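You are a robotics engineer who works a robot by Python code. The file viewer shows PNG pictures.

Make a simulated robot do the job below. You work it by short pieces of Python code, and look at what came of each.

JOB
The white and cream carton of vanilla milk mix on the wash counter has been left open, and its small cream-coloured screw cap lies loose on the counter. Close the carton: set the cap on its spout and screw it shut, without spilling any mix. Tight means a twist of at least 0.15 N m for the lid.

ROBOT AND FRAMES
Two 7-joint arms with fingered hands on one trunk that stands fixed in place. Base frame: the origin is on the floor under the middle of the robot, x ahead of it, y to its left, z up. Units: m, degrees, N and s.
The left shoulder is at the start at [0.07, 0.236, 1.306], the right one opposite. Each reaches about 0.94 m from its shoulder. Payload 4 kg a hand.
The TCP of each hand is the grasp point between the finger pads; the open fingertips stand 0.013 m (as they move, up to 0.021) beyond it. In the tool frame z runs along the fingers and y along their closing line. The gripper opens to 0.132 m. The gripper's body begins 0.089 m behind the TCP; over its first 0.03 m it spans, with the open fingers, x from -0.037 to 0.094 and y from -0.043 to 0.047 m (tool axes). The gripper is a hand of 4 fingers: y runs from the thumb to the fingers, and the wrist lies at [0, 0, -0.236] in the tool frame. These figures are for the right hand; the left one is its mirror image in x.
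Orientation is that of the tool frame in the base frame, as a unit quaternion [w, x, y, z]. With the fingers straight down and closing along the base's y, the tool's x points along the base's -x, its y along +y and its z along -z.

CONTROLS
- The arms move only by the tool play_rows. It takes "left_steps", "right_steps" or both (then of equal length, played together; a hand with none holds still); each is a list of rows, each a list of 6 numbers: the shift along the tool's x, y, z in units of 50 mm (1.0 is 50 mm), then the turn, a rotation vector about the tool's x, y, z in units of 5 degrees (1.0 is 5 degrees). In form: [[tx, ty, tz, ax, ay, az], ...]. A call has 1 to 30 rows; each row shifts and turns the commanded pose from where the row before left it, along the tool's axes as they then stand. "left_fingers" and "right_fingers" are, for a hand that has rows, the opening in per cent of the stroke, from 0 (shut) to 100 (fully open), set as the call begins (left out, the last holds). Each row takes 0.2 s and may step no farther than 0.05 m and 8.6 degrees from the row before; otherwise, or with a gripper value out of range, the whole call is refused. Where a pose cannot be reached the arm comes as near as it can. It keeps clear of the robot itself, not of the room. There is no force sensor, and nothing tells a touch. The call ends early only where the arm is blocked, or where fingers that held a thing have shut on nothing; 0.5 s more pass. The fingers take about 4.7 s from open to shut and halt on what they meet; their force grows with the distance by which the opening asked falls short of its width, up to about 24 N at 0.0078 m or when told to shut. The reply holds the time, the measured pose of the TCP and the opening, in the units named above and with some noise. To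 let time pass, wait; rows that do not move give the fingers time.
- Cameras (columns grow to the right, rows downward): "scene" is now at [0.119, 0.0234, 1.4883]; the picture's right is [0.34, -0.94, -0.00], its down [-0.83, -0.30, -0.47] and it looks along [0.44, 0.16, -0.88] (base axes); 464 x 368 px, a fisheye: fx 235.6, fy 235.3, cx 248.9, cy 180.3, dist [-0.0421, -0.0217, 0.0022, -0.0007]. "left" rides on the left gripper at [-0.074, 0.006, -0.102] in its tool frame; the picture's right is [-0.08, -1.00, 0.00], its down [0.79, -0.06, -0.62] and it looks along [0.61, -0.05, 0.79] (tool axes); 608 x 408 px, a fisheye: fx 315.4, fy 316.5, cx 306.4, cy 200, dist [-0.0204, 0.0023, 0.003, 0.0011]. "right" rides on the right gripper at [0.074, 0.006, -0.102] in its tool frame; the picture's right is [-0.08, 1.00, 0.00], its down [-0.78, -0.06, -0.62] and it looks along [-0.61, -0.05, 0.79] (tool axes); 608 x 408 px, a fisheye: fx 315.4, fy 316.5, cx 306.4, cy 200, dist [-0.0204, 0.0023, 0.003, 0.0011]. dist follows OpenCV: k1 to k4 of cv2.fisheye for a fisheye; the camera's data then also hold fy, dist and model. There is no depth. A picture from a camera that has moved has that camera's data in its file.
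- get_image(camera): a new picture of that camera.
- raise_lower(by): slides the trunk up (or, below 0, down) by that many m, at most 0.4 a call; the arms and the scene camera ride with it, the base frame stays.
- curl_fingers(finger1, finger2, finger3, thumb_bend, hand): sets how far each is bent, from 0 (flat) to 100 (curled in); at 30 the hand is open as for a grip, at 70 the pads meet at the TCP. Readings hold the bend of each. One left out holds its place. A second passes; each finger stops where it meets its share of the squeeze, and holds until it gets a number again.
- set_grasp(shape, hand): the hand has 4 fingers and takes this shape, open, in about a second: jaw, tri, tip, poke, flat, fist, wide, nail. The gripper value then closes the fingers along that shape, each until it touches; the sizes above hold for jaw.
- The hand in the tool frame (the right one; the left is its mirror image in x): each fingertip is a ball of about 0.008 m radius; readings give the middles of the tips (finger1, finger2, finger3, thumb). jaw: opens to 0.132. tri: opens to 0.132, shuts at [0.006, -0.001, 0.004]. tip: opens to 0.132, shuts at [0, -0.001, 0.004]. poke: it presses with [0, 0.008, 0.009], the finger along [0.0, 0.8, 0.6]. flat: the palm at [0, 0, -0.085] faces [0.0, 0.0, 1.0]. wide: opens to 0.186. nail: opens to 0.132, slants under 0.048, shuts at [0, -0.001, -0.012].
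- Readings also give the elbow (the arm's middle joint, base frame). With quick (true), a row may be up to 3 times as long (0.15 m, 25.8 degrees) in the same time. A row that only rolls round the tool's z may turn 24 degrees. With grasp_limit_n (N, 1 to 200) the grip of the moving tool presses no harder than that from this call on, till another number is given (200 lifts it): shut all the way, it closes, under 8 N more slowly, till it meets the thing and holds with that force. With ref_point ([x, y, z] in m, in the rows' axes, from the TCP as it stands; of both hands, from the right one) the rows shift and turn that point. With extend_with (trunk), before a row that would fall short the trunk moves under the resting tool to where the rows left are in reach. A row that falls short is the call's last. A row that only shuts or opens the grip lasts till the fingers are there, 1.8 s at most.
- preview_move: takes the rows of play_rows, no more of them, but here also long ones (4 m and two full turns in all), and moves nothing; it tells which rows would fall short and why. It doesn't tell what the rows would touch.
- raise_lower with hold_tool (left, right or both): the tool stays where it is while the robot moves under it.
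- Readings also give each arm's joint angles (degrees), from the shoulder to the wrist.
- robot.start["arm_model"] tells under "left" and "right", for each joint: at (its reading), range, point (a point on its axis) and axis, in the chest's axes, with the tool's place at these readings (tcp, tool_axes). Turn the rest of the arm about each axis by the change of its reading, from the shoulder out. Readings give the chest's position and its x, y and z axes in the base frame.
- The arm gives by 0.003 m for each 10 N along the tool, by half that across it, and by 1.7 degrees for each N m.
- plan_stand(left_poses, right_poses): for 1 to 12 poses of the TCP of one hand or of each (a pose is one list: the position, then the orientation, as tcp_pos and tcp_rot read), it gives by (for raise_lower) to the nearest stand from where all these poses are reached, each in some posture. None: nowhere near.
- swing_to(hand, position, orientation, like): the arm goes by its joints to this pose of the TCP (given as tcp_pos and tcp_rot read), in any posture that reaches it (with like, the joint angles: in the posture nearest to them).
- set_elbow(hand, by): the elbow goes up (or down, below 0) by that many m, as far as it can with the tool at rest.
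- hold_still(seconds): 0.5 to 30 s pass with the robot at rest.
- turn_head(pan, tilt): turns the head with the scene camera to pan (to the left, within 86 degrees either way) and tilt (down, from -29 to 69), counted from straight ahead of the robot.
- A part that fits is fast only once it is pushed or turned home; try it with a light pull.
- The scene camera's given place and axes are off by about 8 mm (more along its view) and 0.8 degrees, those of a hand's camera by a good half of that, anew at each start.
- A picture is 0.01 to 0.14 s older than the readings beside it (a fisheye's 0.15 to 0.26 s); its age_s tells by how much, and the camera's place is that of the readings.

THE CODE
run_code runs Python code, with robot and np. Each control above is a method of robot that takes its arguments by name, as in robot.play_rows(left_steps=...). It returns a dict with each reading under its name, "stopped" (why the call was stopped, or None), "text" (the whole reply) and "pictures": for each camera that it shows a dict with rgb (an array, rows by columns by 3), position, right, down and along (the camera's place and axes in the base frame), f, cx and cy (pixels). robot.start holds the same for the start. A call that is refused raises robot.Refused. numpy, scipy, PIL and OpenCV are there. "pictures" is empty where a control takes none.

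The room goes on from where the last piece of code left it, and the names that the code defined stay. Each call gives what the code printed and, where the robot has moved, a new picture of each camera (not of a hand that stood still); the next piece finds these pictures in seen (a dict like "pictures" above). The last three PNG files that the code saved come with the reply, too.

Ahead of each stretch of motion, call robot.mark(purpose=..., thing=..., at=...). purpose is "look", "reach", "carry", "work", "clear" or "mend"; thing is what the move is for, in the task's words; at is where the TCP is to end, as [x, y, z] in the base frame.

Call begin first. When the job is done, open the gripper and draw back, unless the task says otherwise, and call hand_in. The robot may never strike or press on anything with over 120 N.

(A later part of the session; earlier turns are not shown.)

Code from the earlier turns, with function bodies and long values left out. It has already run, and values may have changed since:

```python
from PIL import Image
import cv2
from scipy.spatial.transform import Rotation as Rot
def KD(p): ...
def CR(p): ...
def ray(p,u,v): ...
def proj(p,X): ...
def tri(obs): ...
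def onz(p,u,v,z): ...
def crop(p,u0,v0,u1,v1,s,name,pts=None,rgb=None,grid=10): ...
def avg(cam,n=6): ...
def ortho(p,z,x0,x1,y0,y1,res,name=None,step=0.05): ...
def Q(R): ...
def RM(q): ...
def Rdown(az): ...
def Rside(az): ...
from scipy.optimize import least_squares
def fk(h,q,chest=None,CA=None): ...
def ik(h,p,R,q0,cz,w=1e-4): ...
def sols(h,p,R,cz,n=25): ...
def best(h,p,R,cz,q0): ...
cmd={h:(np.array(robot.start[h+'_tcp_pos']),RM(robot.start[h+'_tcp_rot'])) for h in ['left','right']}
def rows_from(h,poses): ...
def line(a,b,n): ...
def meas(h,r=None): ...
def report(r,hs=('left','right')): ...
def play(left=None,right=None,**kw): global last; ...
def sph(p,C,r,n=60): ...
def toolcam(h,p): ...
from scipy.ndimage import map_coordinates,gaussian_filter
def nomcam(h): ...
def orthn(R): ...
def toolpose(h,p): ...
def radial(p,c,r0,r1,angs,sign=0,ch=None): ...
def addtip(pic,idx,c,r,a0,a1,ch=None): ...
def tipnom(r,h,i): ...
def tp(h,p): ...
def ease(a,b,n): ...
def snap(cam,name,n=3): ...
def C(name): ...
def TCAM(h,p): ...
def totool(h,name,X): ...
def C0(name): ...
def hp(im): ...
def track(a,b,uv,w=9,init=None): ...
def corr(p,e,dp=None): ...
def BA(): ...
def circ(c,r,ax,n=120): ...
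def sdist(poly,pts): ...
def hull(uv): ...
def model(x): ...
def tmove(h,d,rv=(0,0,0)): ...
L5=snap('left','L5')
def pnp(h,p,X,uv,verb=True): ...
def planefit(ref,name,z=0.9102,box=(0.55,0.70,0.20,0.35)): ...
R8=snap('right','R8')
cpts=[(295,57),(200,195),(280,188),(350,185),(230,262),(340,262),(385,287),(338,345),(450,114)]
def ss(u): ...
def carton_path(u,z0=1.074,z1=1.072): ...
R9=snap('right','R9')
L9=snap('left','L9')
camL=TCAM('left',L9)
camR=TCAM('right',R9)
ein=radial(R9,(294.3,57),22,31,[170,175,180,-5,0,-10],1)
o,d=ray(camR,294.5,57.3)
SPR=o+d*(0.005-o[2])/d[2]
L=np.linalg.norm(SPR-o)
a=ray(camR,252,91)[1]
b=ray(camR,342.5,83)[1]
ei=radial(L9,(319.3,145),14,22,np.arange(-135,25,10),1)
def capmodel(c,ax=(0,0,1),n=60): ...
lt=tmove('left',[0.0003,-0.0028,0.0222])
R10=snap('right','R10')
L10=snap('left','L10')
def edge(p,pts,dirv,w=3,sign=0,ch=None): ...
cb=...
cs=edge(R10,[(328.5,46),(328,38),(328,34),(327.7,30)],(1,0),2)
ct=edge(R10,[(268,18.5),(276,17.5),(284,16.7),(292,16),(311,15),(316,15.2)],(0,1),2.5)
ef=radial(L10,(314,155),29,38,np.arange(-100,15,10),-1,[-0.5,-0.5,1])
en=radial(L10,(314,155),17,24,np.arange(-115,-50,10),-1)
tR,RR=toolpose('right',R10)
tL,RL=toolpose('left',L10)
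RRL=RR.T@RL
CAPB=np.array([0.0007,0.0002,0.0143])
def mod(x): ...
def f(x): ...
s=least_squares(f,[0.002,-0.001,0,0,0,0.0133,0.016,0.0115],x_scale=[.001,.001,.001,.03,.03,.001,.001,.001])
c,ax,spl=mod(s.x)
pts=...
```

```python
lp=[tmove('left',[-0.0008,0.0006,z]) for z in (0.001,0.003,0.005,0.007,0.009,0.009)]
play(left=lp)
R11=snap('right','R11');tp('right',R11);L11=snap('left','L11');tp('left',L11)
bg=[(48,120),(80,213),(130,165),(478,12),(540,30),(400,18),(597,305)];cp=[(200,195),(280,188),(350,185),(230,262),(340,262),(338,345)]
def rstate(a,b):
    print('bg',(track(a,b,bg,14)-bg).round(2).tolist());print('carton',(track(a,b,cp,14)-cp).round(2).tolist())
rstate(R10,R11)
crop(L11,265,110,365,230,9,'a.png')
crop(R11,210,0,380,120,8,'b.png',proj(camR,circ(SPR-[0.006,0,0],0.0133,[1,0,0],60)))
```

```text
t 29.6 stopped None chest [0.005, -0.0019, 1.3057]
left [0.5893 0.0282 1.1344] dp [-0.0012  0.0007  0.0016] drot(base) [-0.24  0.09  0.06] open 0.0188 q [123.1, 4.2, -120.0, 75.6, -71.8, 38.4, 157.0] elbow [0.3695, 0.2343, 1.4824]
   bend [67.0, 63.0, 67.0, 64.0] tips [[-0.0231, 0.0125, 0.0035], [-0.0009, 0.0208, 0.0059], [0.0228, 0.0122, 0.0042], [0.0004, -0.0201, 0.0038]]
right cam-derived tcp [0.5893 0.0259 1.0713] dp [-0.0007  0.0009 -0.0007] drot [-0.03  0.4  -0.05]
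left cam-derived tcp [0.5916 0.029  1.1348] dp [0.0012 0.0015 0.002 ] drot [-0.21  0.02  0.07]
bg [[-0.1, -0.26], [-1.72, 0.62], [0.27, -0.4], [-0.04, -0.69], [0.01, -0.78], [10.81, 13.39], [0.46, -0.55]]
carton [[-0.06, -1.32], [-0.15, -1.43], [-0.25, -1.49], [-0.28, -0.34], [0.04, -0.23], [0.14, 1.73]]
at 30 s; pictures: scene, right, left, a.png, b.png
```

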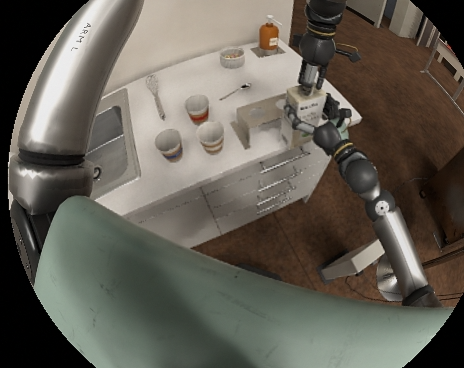

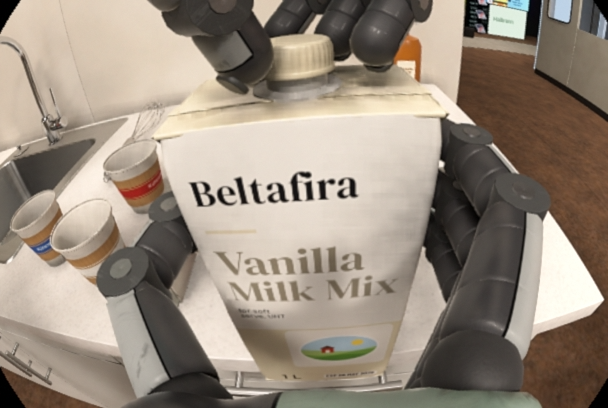

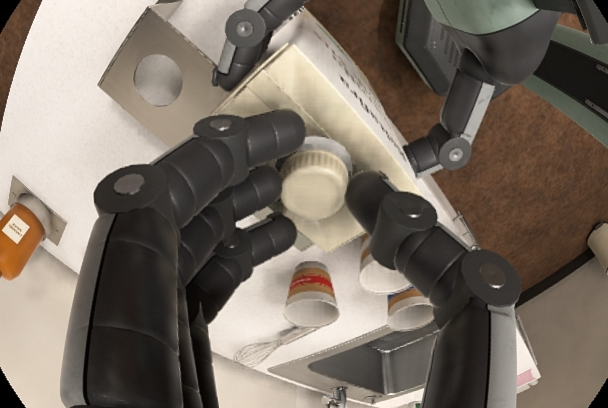

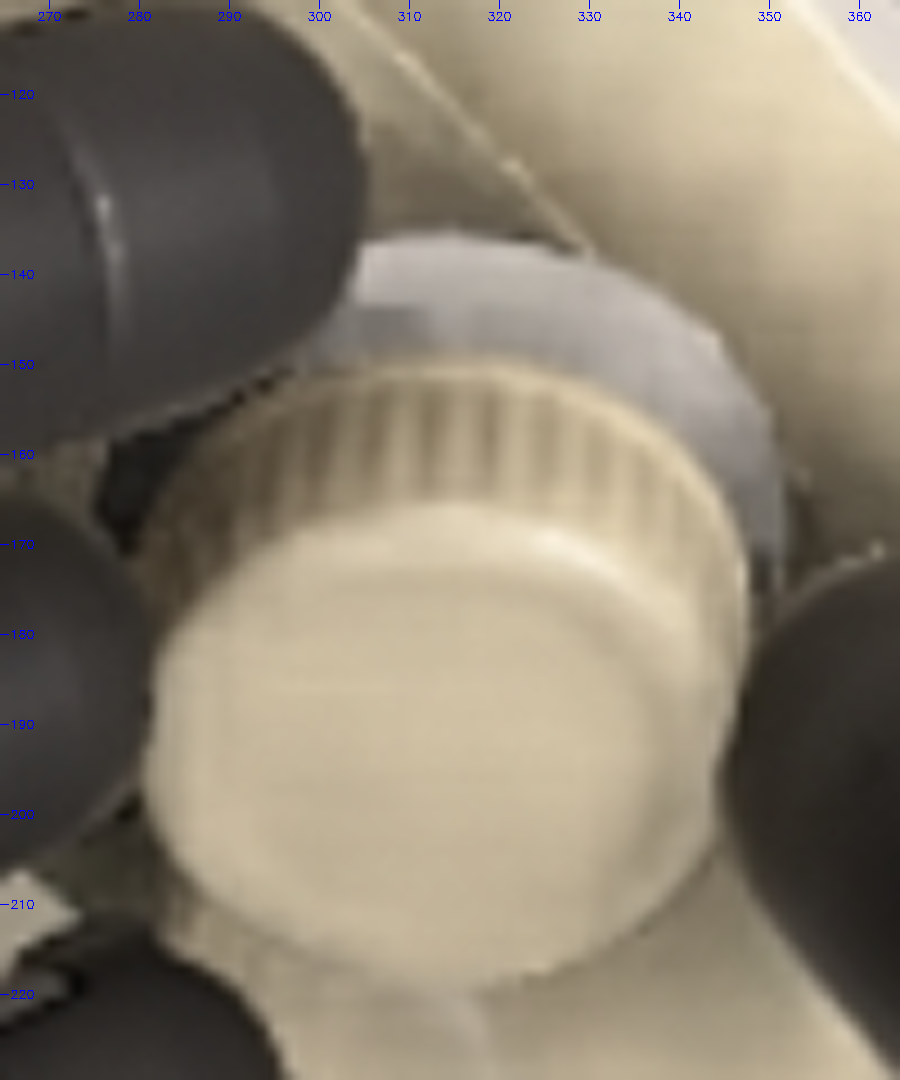

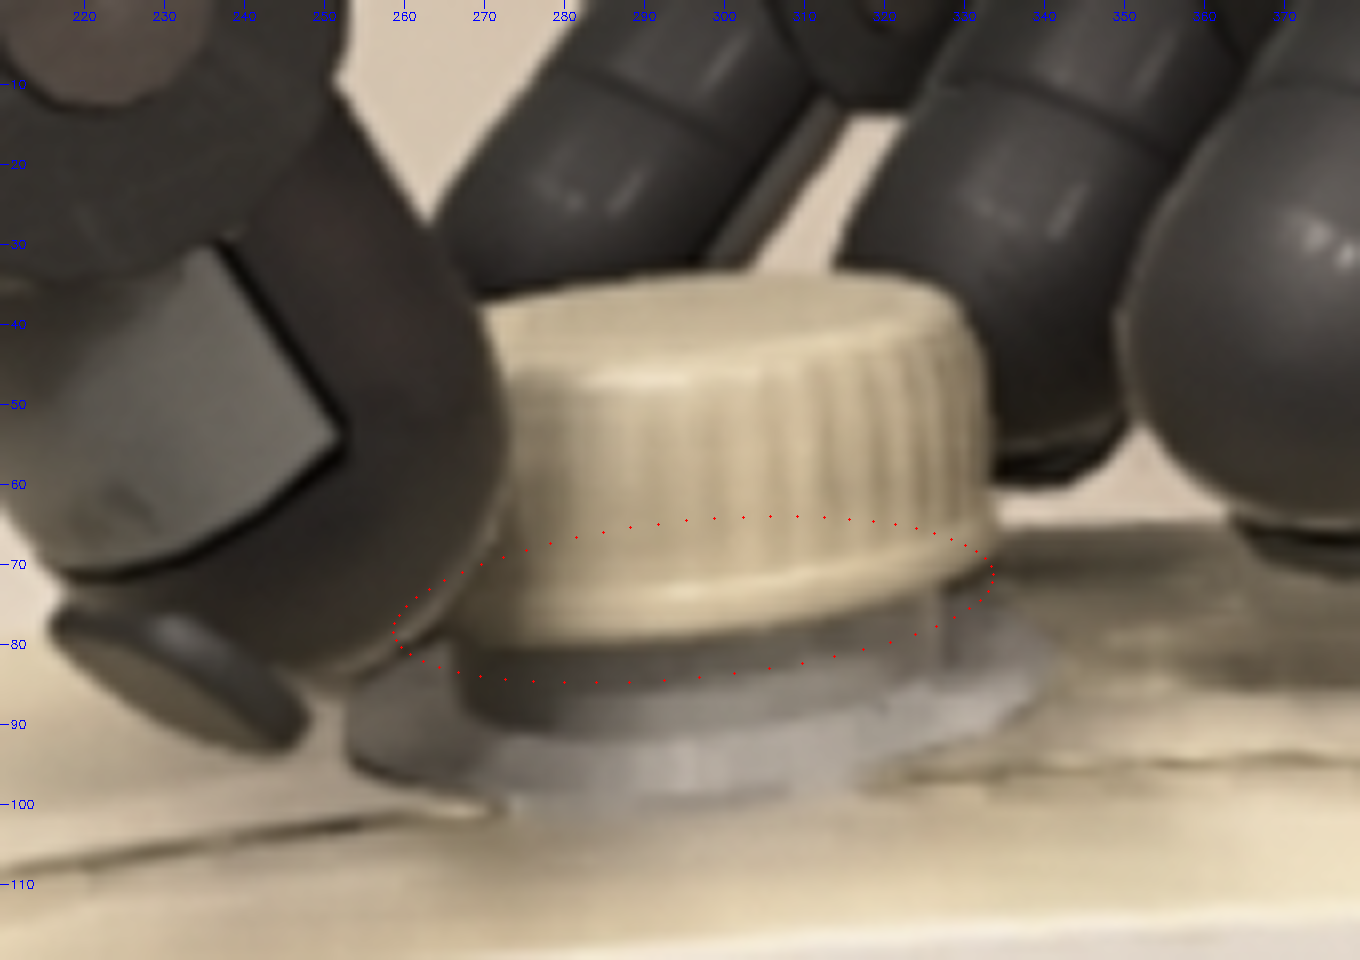

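```python
CAPAX=np.array([0.0009,-0.0001,0.0])
def screw(deg,n,pitch=0.003,shift=(0,0,0)):
    p,R=cmd['left'];c=p+R@CAPAX;out=[]
    for u in np.arange(1,n+1)/n:
        R2=Rot.from_euler('z',-deg*u,degrees=True).as_matrix()@R
        out.append((c-R2@CAPAX+np.array(shift)*u-[0,0,pitch*deg*u/360],R2))
    return out
robot.mark(purpose='work',thing='screw cap: turn clockwise till tight',at=(cmd['left'][0]-[0,0,0.003]).round(4).tolist())
lp=screw(126,15)
play(left=lp+[lp[-1]])
R12=snap('right','R12');tp('right',R12);L12=snap('left','L12');tp('left',L12)
bg=[(48,120),(130,165),(478,12),(540,30),(597,305)]
rstate(R10,R12)
crop(L12,265,110,365,230,9,'a.png')
crop(R12,210,0,380,120,8,'b.png',proj(camR,circ(SPR-[0.006,0,0],0.0133,[1,0,0],60)))
```

```text
t 33.2 stopped None chest [0.005, -0.002, 1.3062]
left [0.5901 0.0301 1.1341] dp [0.0005 0.0013 0.0023] drot(base) [0.04 0.11 0.08] open 0.0174 q [129.6, 1.2, -131.5, 79.9, -56.9, 45.6, 39.5] elbow [0.3524, 0.218, 1.5112]
   bend [70.0, 62.0, 70.0, 64.0] tips [[-0.0232, 0.0102, 0.0036], [0.0007, 0.0207, 0.0058], [0.0233, 0.0085, 0.0025], [-0.0004, -0.0182, 0.0032]]
right cam-derived tcp [0.5886 0.0272 1.0717] dp [-0.0014  0.0022 -0.0003] drot [ 0.22  0.31 -0.05]
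left cam-derived tcp [0.5899 0.029  1.1345] dp [0.0002 0.0002 0.0028] drot [-0.03 -0.08  0.05]
bg [[0.45, 0.78], [1.04, 0.13], [-0.08, 0.22], [-0.11, -0.04], [0.41, -0.7]]
carton [[0.23, 0.85], [0.26, 1.0], [0.3, 1.11], [0.32, 0.31], [0.02, 0.28], [-0.14, -1.05]]
at 33 s; pictures: scene, right, left, a.png, b.png
```

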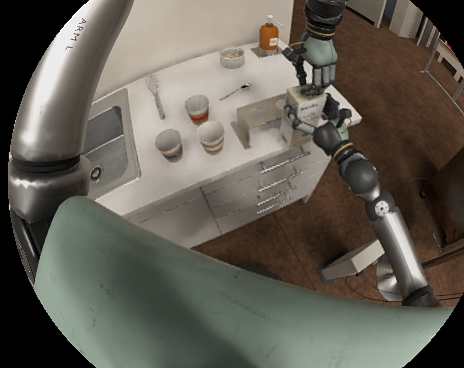

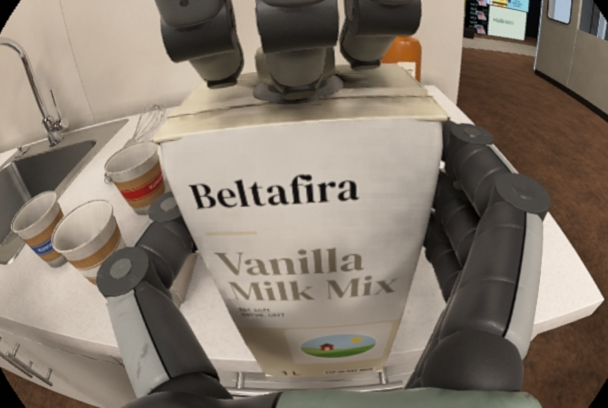

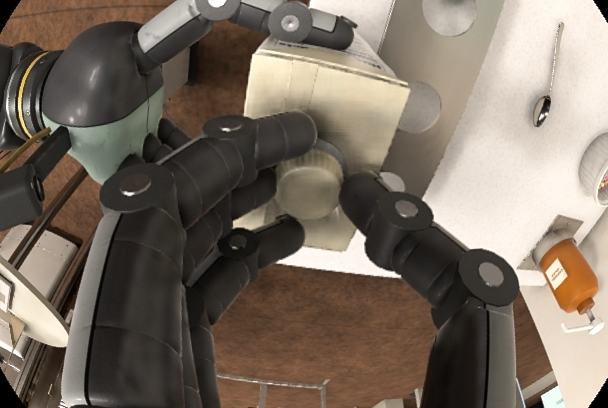

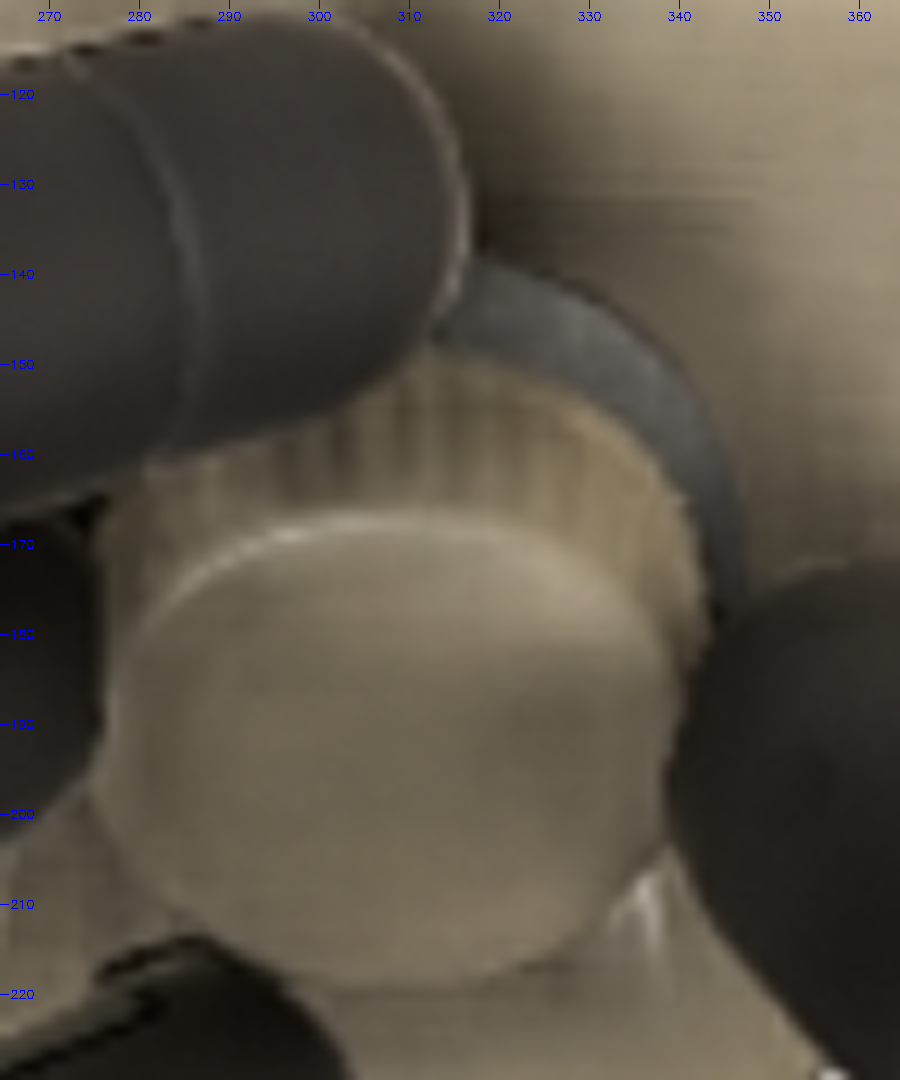

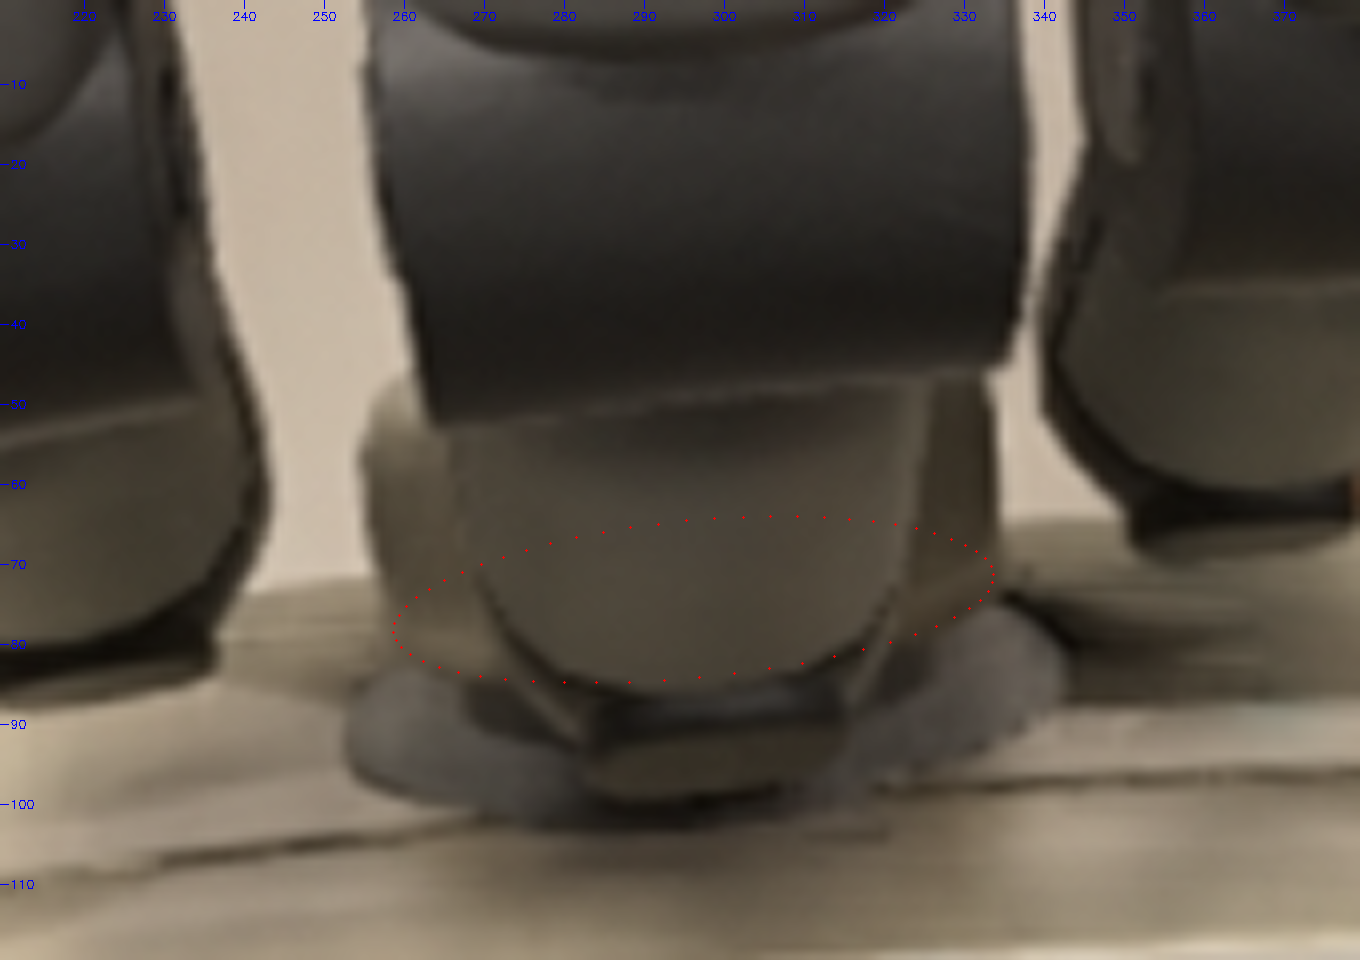

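```python
def screw(deg,n,pitch=0.003,shift=(0,0,0),newax=None):
    global CAPAX
    p,R=cmd['left'];c=p+R@CAPAX;out=[];a0=CAPAX.copy();a1=a0 if newax is None else np.array(newax)
    for i,u in enumerate(np.arange(1,n+1)/n):
        R2=Rot.from_euler('z',-deg*u,degrees=True).as_matrix()@R;w=min(1,(i+1)/min(n,3))
        out.append((c-R2@(a0+(a1-a0)*w)+np.array(shift)*w-[0,0,pitch*deg*u/360],R2))
    CAPAX=a1;return out
lp=screw(110,13,newax=[0.0008,0.0011,0])
play(left=lp+[lp[-1]])
R13=snap('right','R13');tp('right',R13);L13=snap('left','L13');tp('left',L13)
rstate(R10,R13)
crop(L13,265,110,365,230,9,'a.png')
crop(R13,210,0,380,120,8,'b.png',proj(camR,circ(SPR-[0.006,0,0],0.0133,[1,0,0],60)))
```

```text
t 36.4 stopped None chest [0.005, -0.0012, 1.3071]
left [0.5919 0.0282 1.1328] dp [0.0002 0.0003 0.002 ] drot(base) [0.   0.   0.05] open 0.0172 q [128.7, 1.1, -130.6, 79.1, -58.1, 44.9, -71.2] elbow [0.3545, 0.2186, 1.5073]
   bend [70.0, 62.0, 70.0, 64.0] tips [[-0.0232, 0.0102, 0.0036], [0.0007, 0.0207, 0.0058], [0.0233, 0.0085, 0.0025], [-0.0004, -0.0182, 0.0032]]
right cam-derived tcp [0.5886 0.0277 1.0712] dp [-0.0014  0.0027 -0.0008] drot [-0.03  0.19 -0.03]
left cam-derived tcp [0.5923 0.0276 1.1323] dp [ 0.0006 -0.0002  0.0014] drot [-0.18  0.04  0.03]
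bg [[-0.15, -0.24], [-0.03, -0.45], [-0.28, 0.37], [-0.31, 0.38], [-0.54, -0.21]]
carton [[-0.71, 0.49], [-0.9, 0.42], [-0.89, 0.34], [-0.47, 0.36], [-0.56, 0.22], [-0.2, 0.06]]
at 36 s; pictures: scene, right, left, a.png, b.png
```

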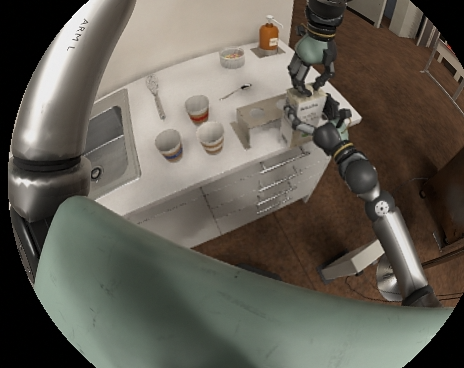

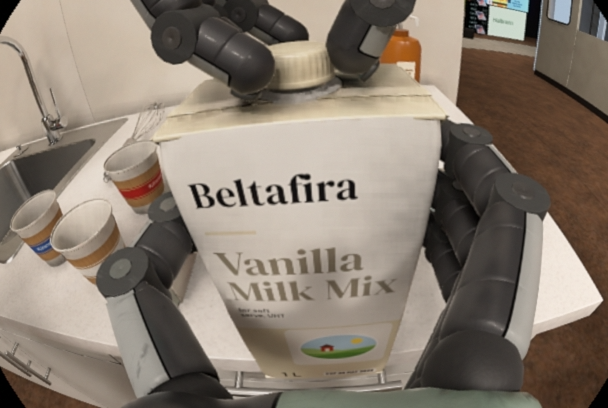

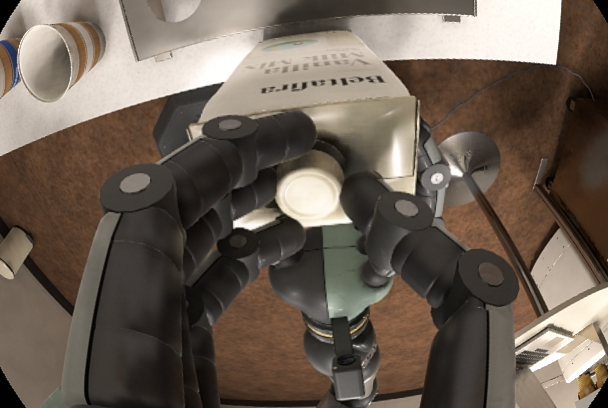

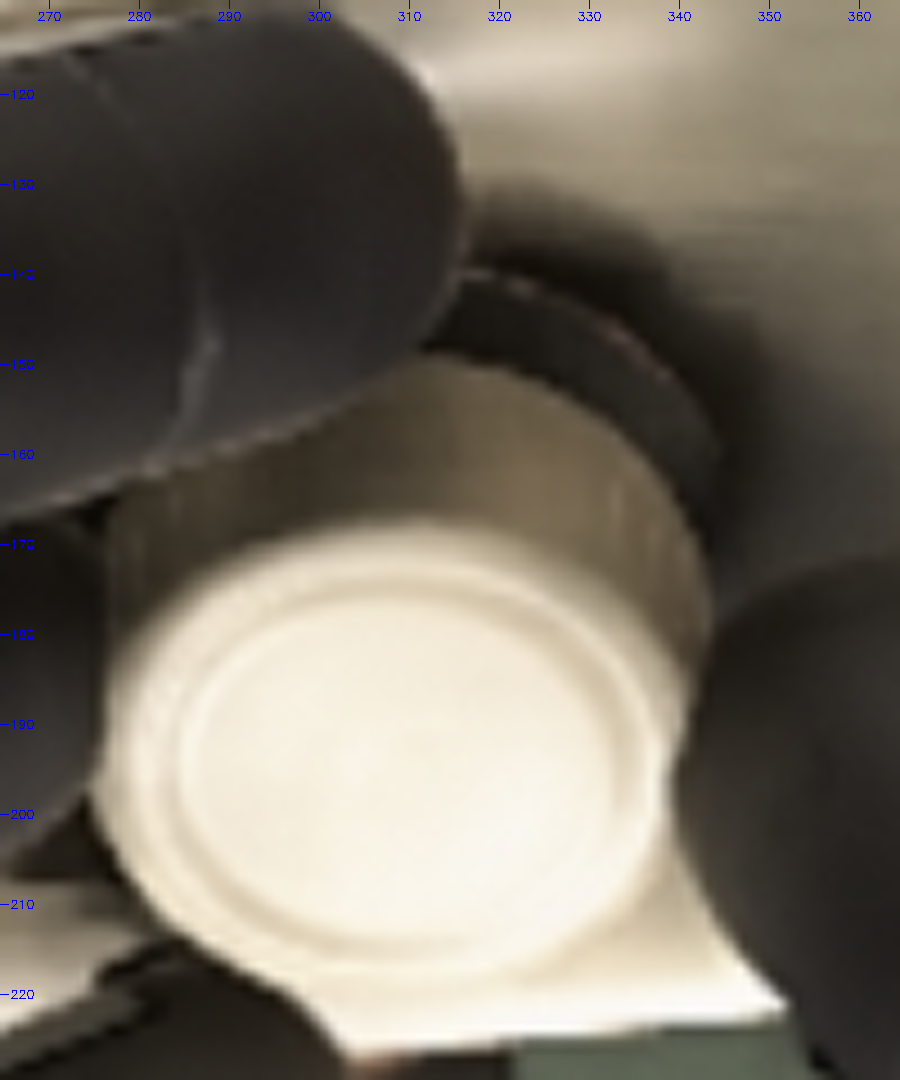

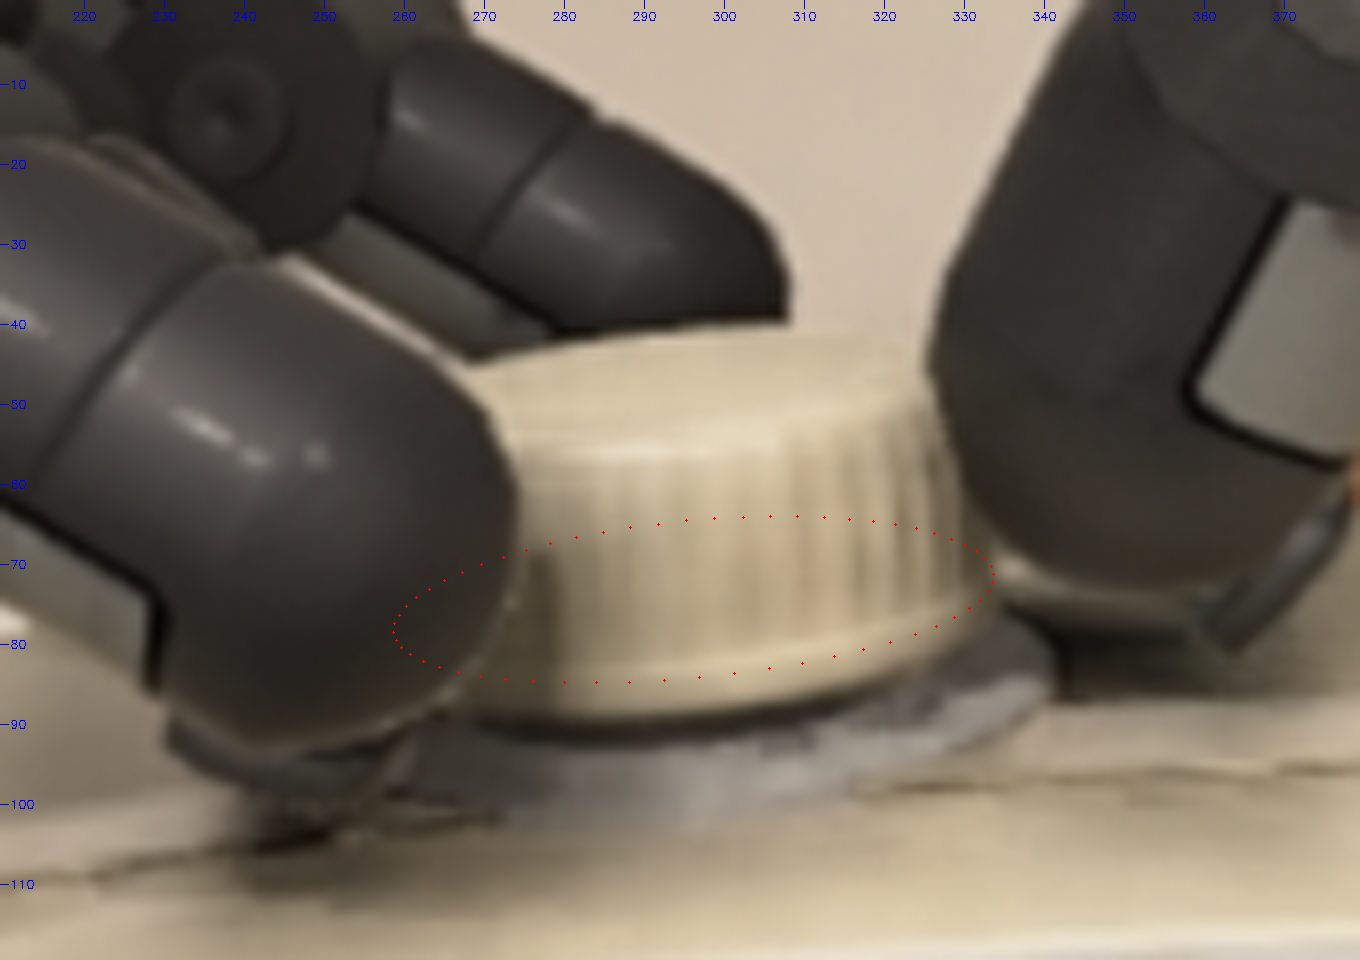

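```python
def gray(p):
    g=p['rgb'].astype(np.float32).mean(2);m=cv2.GaussianBlur(g,(0,0),6);return np.clip(128+200*(cv2.GaussianBlur(g,(0,0),0.7)-m)/(m+20),0,255).astype(np.uint8)
def feats(p,polys,n=60):
    m=np.zeros(p['rgb'].shape[:2],np.uint8)
    for po in polys:cv2.fillPoly(m,[np.array(po)],255)
    return cv2.goodFeaturesToTrack(gray(p),n,0.05,6,mask=m).reshape(-1,2).astype(float)
def trk(a,b,uv,w=7):
    q,st,er=cv2.calcOpticalFlowPyrLK(gray(a),gray(b),np.array(uv,np.float32).reshape(-1,1,2),None,winSize=(2*w+1,2*w+1),maxLevel=1,criteria=(3,50,0.001));return q.reshape(-1,2).astype(float)
FAR=feats(R10,[[(470,8),(555,8),(590,60),(590,100),(530,75),(470,50)]])
CF=feats(R10,[[(185,170),(410,160),(410,310),(385,365),(290,365),(220,290)]],80)
CF3=np.array([onz(camR,u,v,-0.024) for u,v in CF]);FD=np.array([ray(camR,u,v)[1] for u,v in FAR])
def rstate(b,a=None):
    a=a or R10;q=trk(R10,b,FAR)
    s=least_squares(lambda r:(proj(camR,camR['position']+5*Rot.from_rotvec(r).inv().apply(FD))-q).ravel(),np.zeros(3),loss='soft_l1',f_scale=0.15,x_scale=0.001)
    q2=trk(R10,b,CF);c0=np.array([0,-0.0014,0.005])
    s2=least_squares(lambda r:(proj(camR,c0+r[3:]+Rot.from_rotvec(r[:3]).apply(CF3-c0))-q2).ravel(),np.zeros(6),loss='soft_l1',f_scale=0.15,x_scale=0.001)
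    print('right hand rot (x=up) deg',np.degrees(s.x).round(3),'median px',np.median(q-FAR,0).round(2),'| carton in hand rot',np.degrees(s2.x[:3]).round(2),'shift mm',(s2.x[3:]*1000).round(2),'res',np.abs(s2.fun).mean().round(2))
for b in (R9,R11,R12,R13):rstate(b)
def look(k):
    R=snap('right',f'R{k}');tp('right',R);L=snap('left',f'L{k}');tp('left',L);rstate(R)
    crop(L,265,110,365,230,7,'a.png')
    crop(R,210,0,380,120,7,'b.png',proj(camR,circ(SPR-[0.008,0,0],0.0133,[1,0,0],60)))
    return R,L
lp=screw(50,6)
play(left=lp+[lp[-1]])
R14,L14=look(14)
```

```text
right hand rot (x=up) deg [ 0.031  0.007 -0.01 ] median px [0.16 0.1 ] | carton in hand rot [-0.    0.05  0.04] shift mm [-0. -0. -0.] res 0.01
right hand rot (x=up) deg [-0.011 -0.108  0.067] median px [-0.   -0.73] | carton in hand rot [ 0.01 -0.79 -0.07] shift mm [-0.07 -0.03  0.12] res 0.03
right hand rot (x=up) deg [-0.024  0.094  0.096] median px [-0.09  0.14] | carton in hand rot [-0.04  0.48  0.11] shift mm [-0.05  0.07 -0.07] res 0.04
right hand rot (x=up) deg [-0.04   0.012 -0.113] median px [-0.3   0.35] | carton in hand rot [-0.01  0.03 -0.08] shift mm [-0.08 -0.26 -0.06] res 0.04
t 38.0 stopped None chest [0.0046, 0.0, 1.3041]
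left [0.5901 0.0273 1.1334] dp [-0.0007  0.0002  0.003 ] drot(base) [0.   0.   0.05] open 0.0171 q [129.7, 0.6, -131.9, 79.7, -56.2, 45.6, -119.9] elbow [0.3498, 0.2168, 1.5092]
   bend [70.0, 62.0, 70.0, 64.0] tips [[-0.0232, 0.0102, 0.0036], [0.0002, 0.0205, 0.0061], [0.0233, 0.0085, 0.0025], [-0.0004, -0.0182, 0.0032]]
right cam-derived tcp [0.5878 0.0257 1.0722] dp [-0.0022  0.0007  0.0002] drot [-0.02  0.04 -0.24]
left cam-derived tcp [0.5914 0.0275 1.133 ] dp [0.0006 0.0004 0.0026] drot [ 0.17 -0.04 -0.03]
right hand rot (x=up) deg [-0.13   0.07  -0.307] median px [-0.96  1.08] | carton in hand rot [-0.08  0.33 -0.19] shift mm [-0.09 -1.02 -0.16] res 0.05
at 38 s; pictures: scene, right, left, a.png, b.png
```

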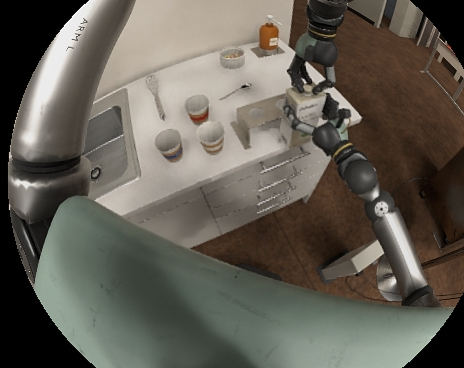

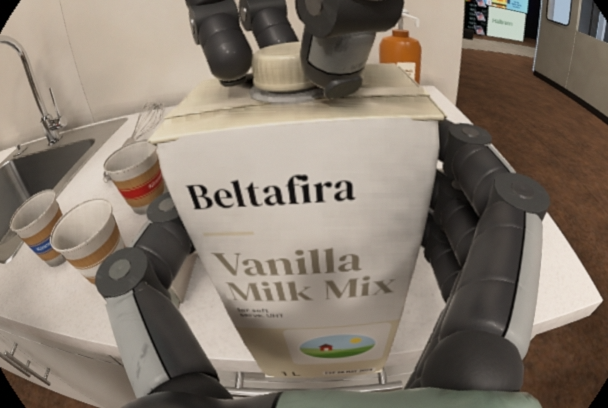

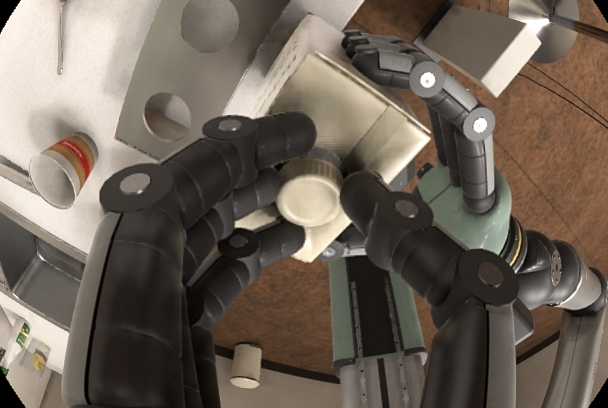

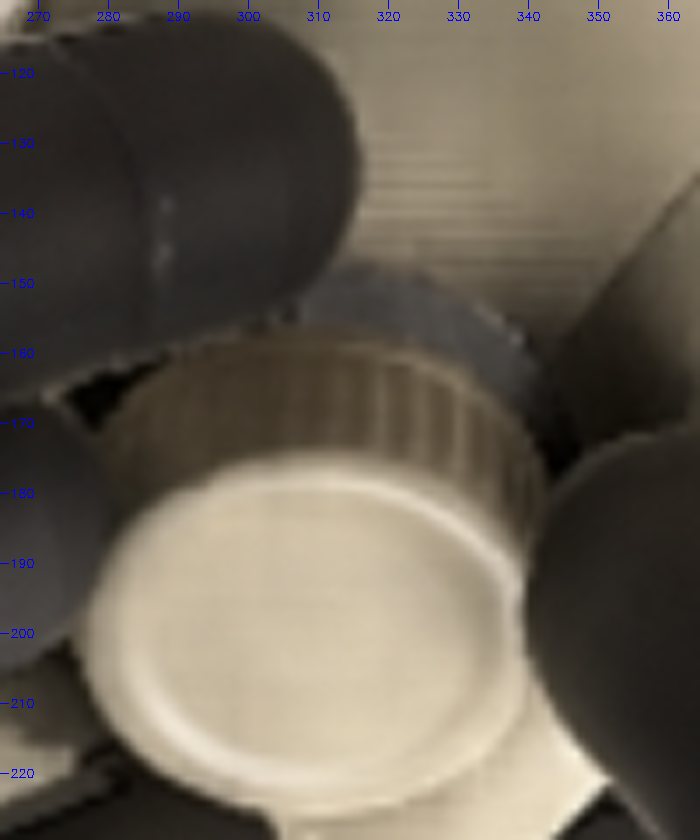

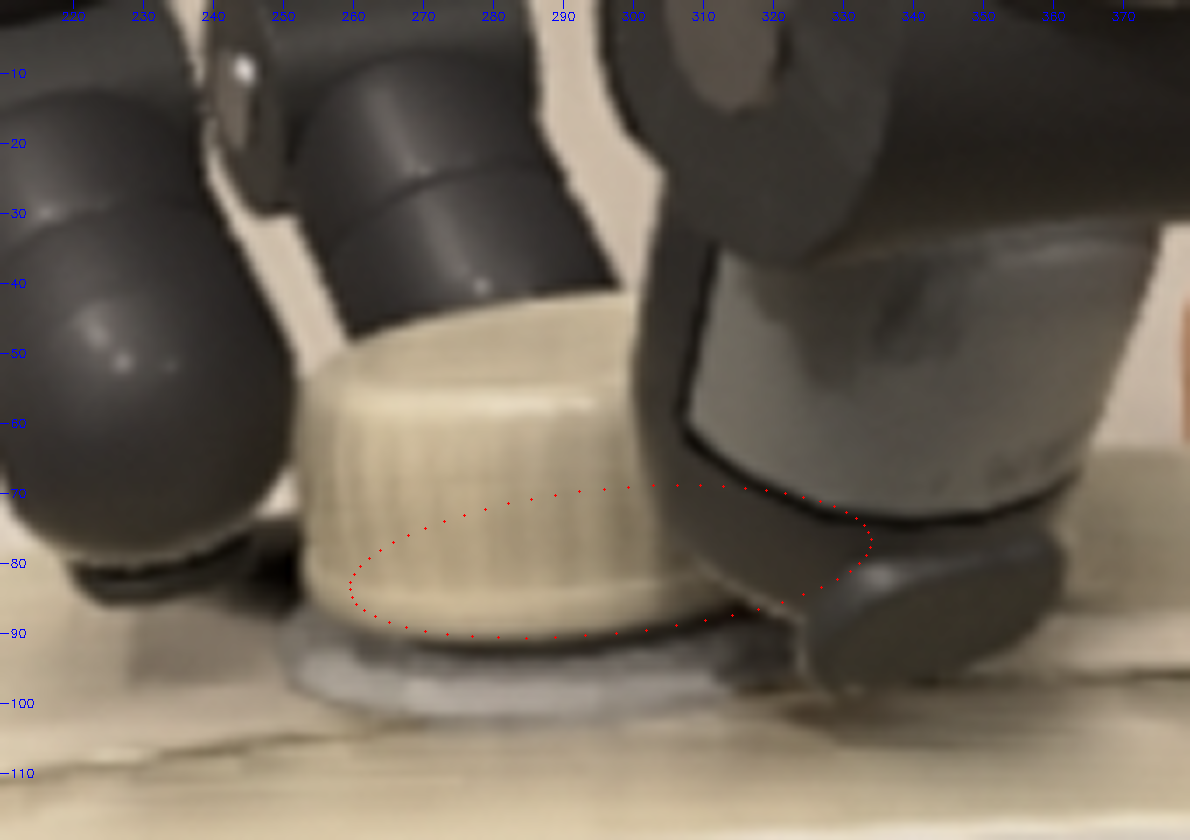

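```python
lp=screw(0,2,newax=[0.0028,0.0014,0]);save=cmd['left'];cmd['left']=lp[-1];lp+=screw(15,4,pitch=0.002);cmd['left']=save
play(left=lp,left_fingers=0,grasp_limit_n=200)
R15,L15=look(15)
```

```text
t 39.7 stopped None chest [0.0048, -0.0001, 1.3046]
left [0.5919 0.0258 1.1309] dp [-0.0001  0.0001  0.0006] drot(base) [-0.11  0.03  0.48] open 0.0146 q [129.2, 0.8, -131.4, 79.4, -56.7, 45.3, -134.9] elbow [0.3501, 0.2182, 1.5068]
   bend [73.0, 62.0, 71.0, 65.0] tips [[-0.0226, 0.0034, 0.0003], [-0.0003, 0.0211, 0.0058], [0.0227, 0.006, 0.0018], [-0.0003, -0.0173, 0.0035]]
right cam-derived tcp [0.5891 0.0259 1.0722] dp [-0.0009  0.0009  0.0002] drot [-0.21  0.19 -0.47]
left cam-derived tcp [0.5911 0.0259 1.1319] dp [-0.0009  0.0003  0.0016] drot [-0.07 -0.02  0.27]
right hand rot (x=up) deg [-0.332 -0.115 -0.301] median px [-2.07 -0.08] | carton in hand rot [-0.16 -0.52 -0.24] shift mm [-0.12 -1.04 -0.  ] res 0.04
at 40 s; pictures: scene, right, left, a.png, b.png
```

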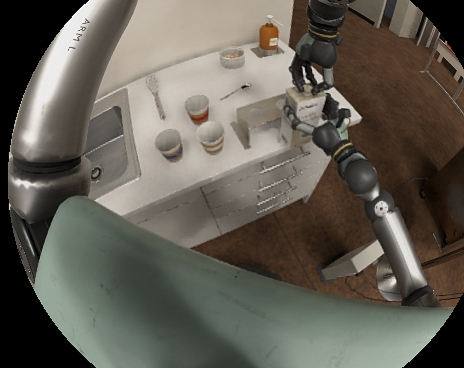

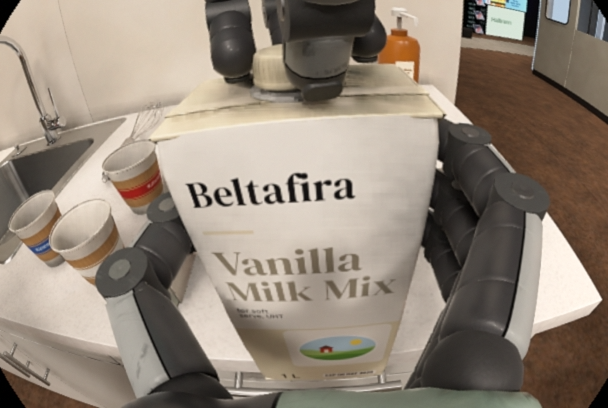

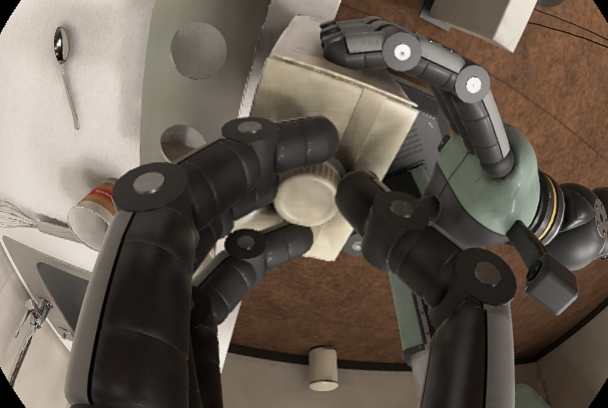

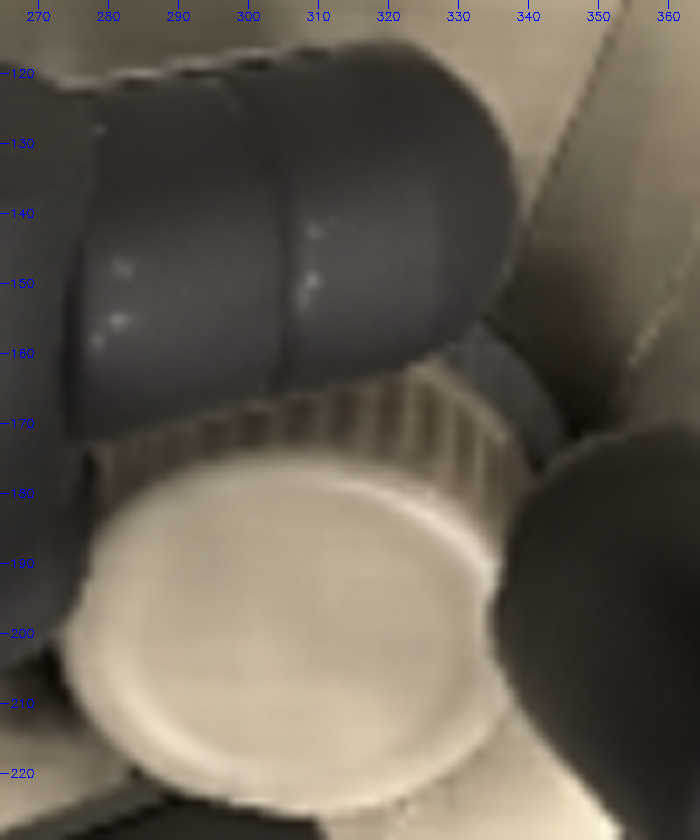

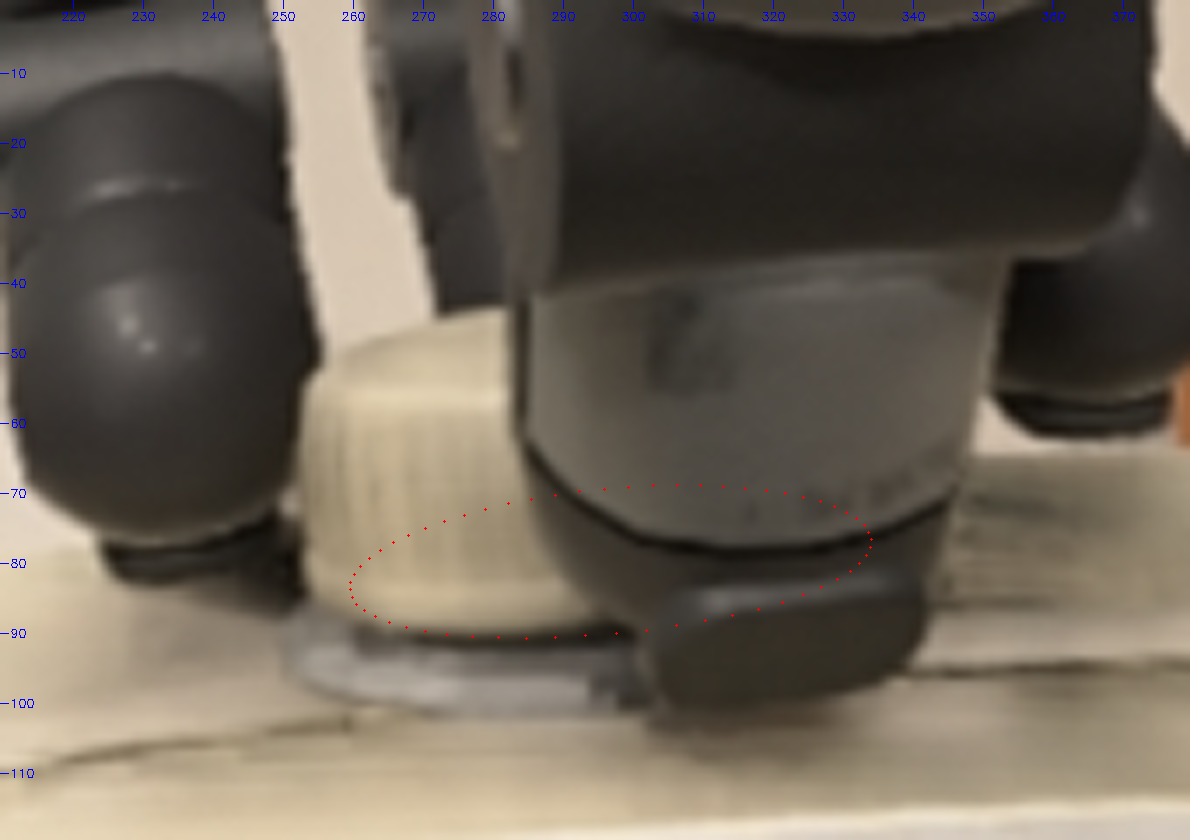

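```python
def unwrapL(p,c,zs,a0=-60,a1=70):
    an=np.radians(np.arange(a0,a1,0.125));g=p['rgb'].astype(np.float32)
    rows=[]
    for z in zs:
        uv=proj(camL,np.stack([c[0]-0.0133*np.cos(an),c[1]-0.0133*np.sin(an),np.full_like(an,z)],1)).astype(np.float32)
        rows.append(cv2.remap(g,uv[None,:,0],uv[None,:,1],cv2.INTER_CUBIC)[0])
    return np.array(rows)
def topc(p,c0,angs):
    e=radial(p,c0,23,33,angs,-1)
    s=least_squares(lambda x:sdist(proj(camL,circ([x[0],x[1],0.004],x[2],[0,0,1])),e),[0.003,0.001,0.012],x_scale=0.001,loss='soft_l1',f_scale=0.3);return s.x
ims=[]
for p,c0 in ((L14,(308,200)),(L15,(306,200))):
    c=topc(p,c0,np.r_[np.arange(200,335,8),np.arange(100,130,8)]);print(c)
    im=unwrapL(p,c,np.linspace(0.012,0.004,70)).mean(2);im=128+600*(im/cv2.GaussianBlur(im,(0,0),sigmaX=40,sigmaY=0.1)-1);ims.append(im)
def unwrapR(p,dy,dz):
    an=np.radians(np.arange(-80,50,0.125));g=p['rgb'].astype(np.float32);rows=[]
    for x in np.linspace(0.0015,-0.005,70):
        uv=proj(camR,SPR+np.stack([np.full_like(an,x),dy+0.0133*np.sin(an),dz-0.0133*np.cos(an)],1)).astype(np.float32)
        rows.append(cv2.remap(g,uv[None,:,0],uv[None,:,1],cv2.INTER_CUBIC)[0])
    return np.array(rows)
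for p,dy,dz in ((R14,-0.0012,-0.0004),(R15,-0.00125,0.0005)):
    im=unwrapR(p,dy,dz).mean(2);ims.append(128+2500*(im/cv2.GaussianBlur(im,(0,0),sigmaX=40,sigmaY=0.1)-1))
im=np.clip(np.vstack(ims),0,255).astype(np.uint8);im[::70]=255;im[:6,::80]=0
Image.fromarray(im).save('a.png')
```

```text
[0.0057 0.002  0.012 ]
[0.0054 0.0029 0.0122]
at 40 s; pictures: a.png
```

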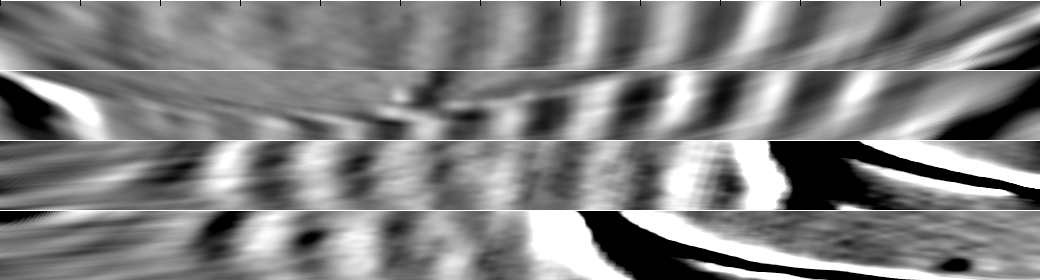

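```python
lp=screw(8,3,pitch=0.001,newax=[0.0038,0.0022,0])
play(left=lp)
R16,L16=look(16)
def ribs(Ls,Rs):
    ims=[]
    for p,c0 in Ls:
        c=topc(p,c0,np.r_[np.arange(200,335,8),np.arange(100,130,8)]);print(c)
        im=unwrapL(p,c-[0.001,0,0],np.linspace(0.012,0.004,70)).mean(2);ims.append(128+600*(im/cv2.GaussianBlur(im,(0,0),sigmaX=40,sigmaY=0.1)-1))
    for p,dy,dz in Rs:
        im=unwrapR(p,dy,dz).mean(2);ims.append(128+2500*(im/cv2.GaussianBlur(im,(0,0),sigmaX=40,sigmaY=0.1)-1))
    im=np.clip(np.vstack(ims),0,255).astype(np.uint8);im[::70]=255;im[:6,::80]=0
    Image.fromarray(im).save('c.png')
ribs([(L15,(306,200)),(L16,(306,201))],[(R15,-0.00125,0.0005),(R16,-0.00125,0.0005)])
```

```text
t 40.8 stopped None chest [0.0049, -0.0002, 1.3046]
left [0.5924 0.0251 1.1308] dp [0.0006 0.0009 0.0005] drot(base) [ 0.11 -0.04  0.61] open 0.0145 q [130.0, -0.1, -133.0, 79.5, -54.5, 46.5, -141.5] elbow [0.3515, 0.2117, 1.5132]
   bend [73.0, 62.0, 72.0, 65.0] tips [[-0.0226, 0.0034, 0.0003], [-0.0003, 0.0211, 0.0058], [0.0227, 0.006, 0.0018], [-0.0003, -0.0173, 0.0035]]
right cam-derived tcp [0.5885 0.0255 1.0714] dp [-0.0015  0.0005 -0.0006] drot [-0.    0.32 -0.56]
left cam-derived tcp [0.5922 0.024  1.1324] dp [ 0.0004 -0.0002  0.0021] drot [0.08 0.04 0.48]
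right hand rot (x=up) deg [-0.542 -0.118 -0.069] median px [-3.11 -1.02] | carton in hand rot [-0.23 -0.67 -0.08] shift mm [-0.14 -0.86  0.02] res 0.05
[0.0054 0.0029 0.0122]
[0.0053 0.0027 0.0122]
at 41 s; pictures: scene, right, left, a.png, b.png, c.png
```

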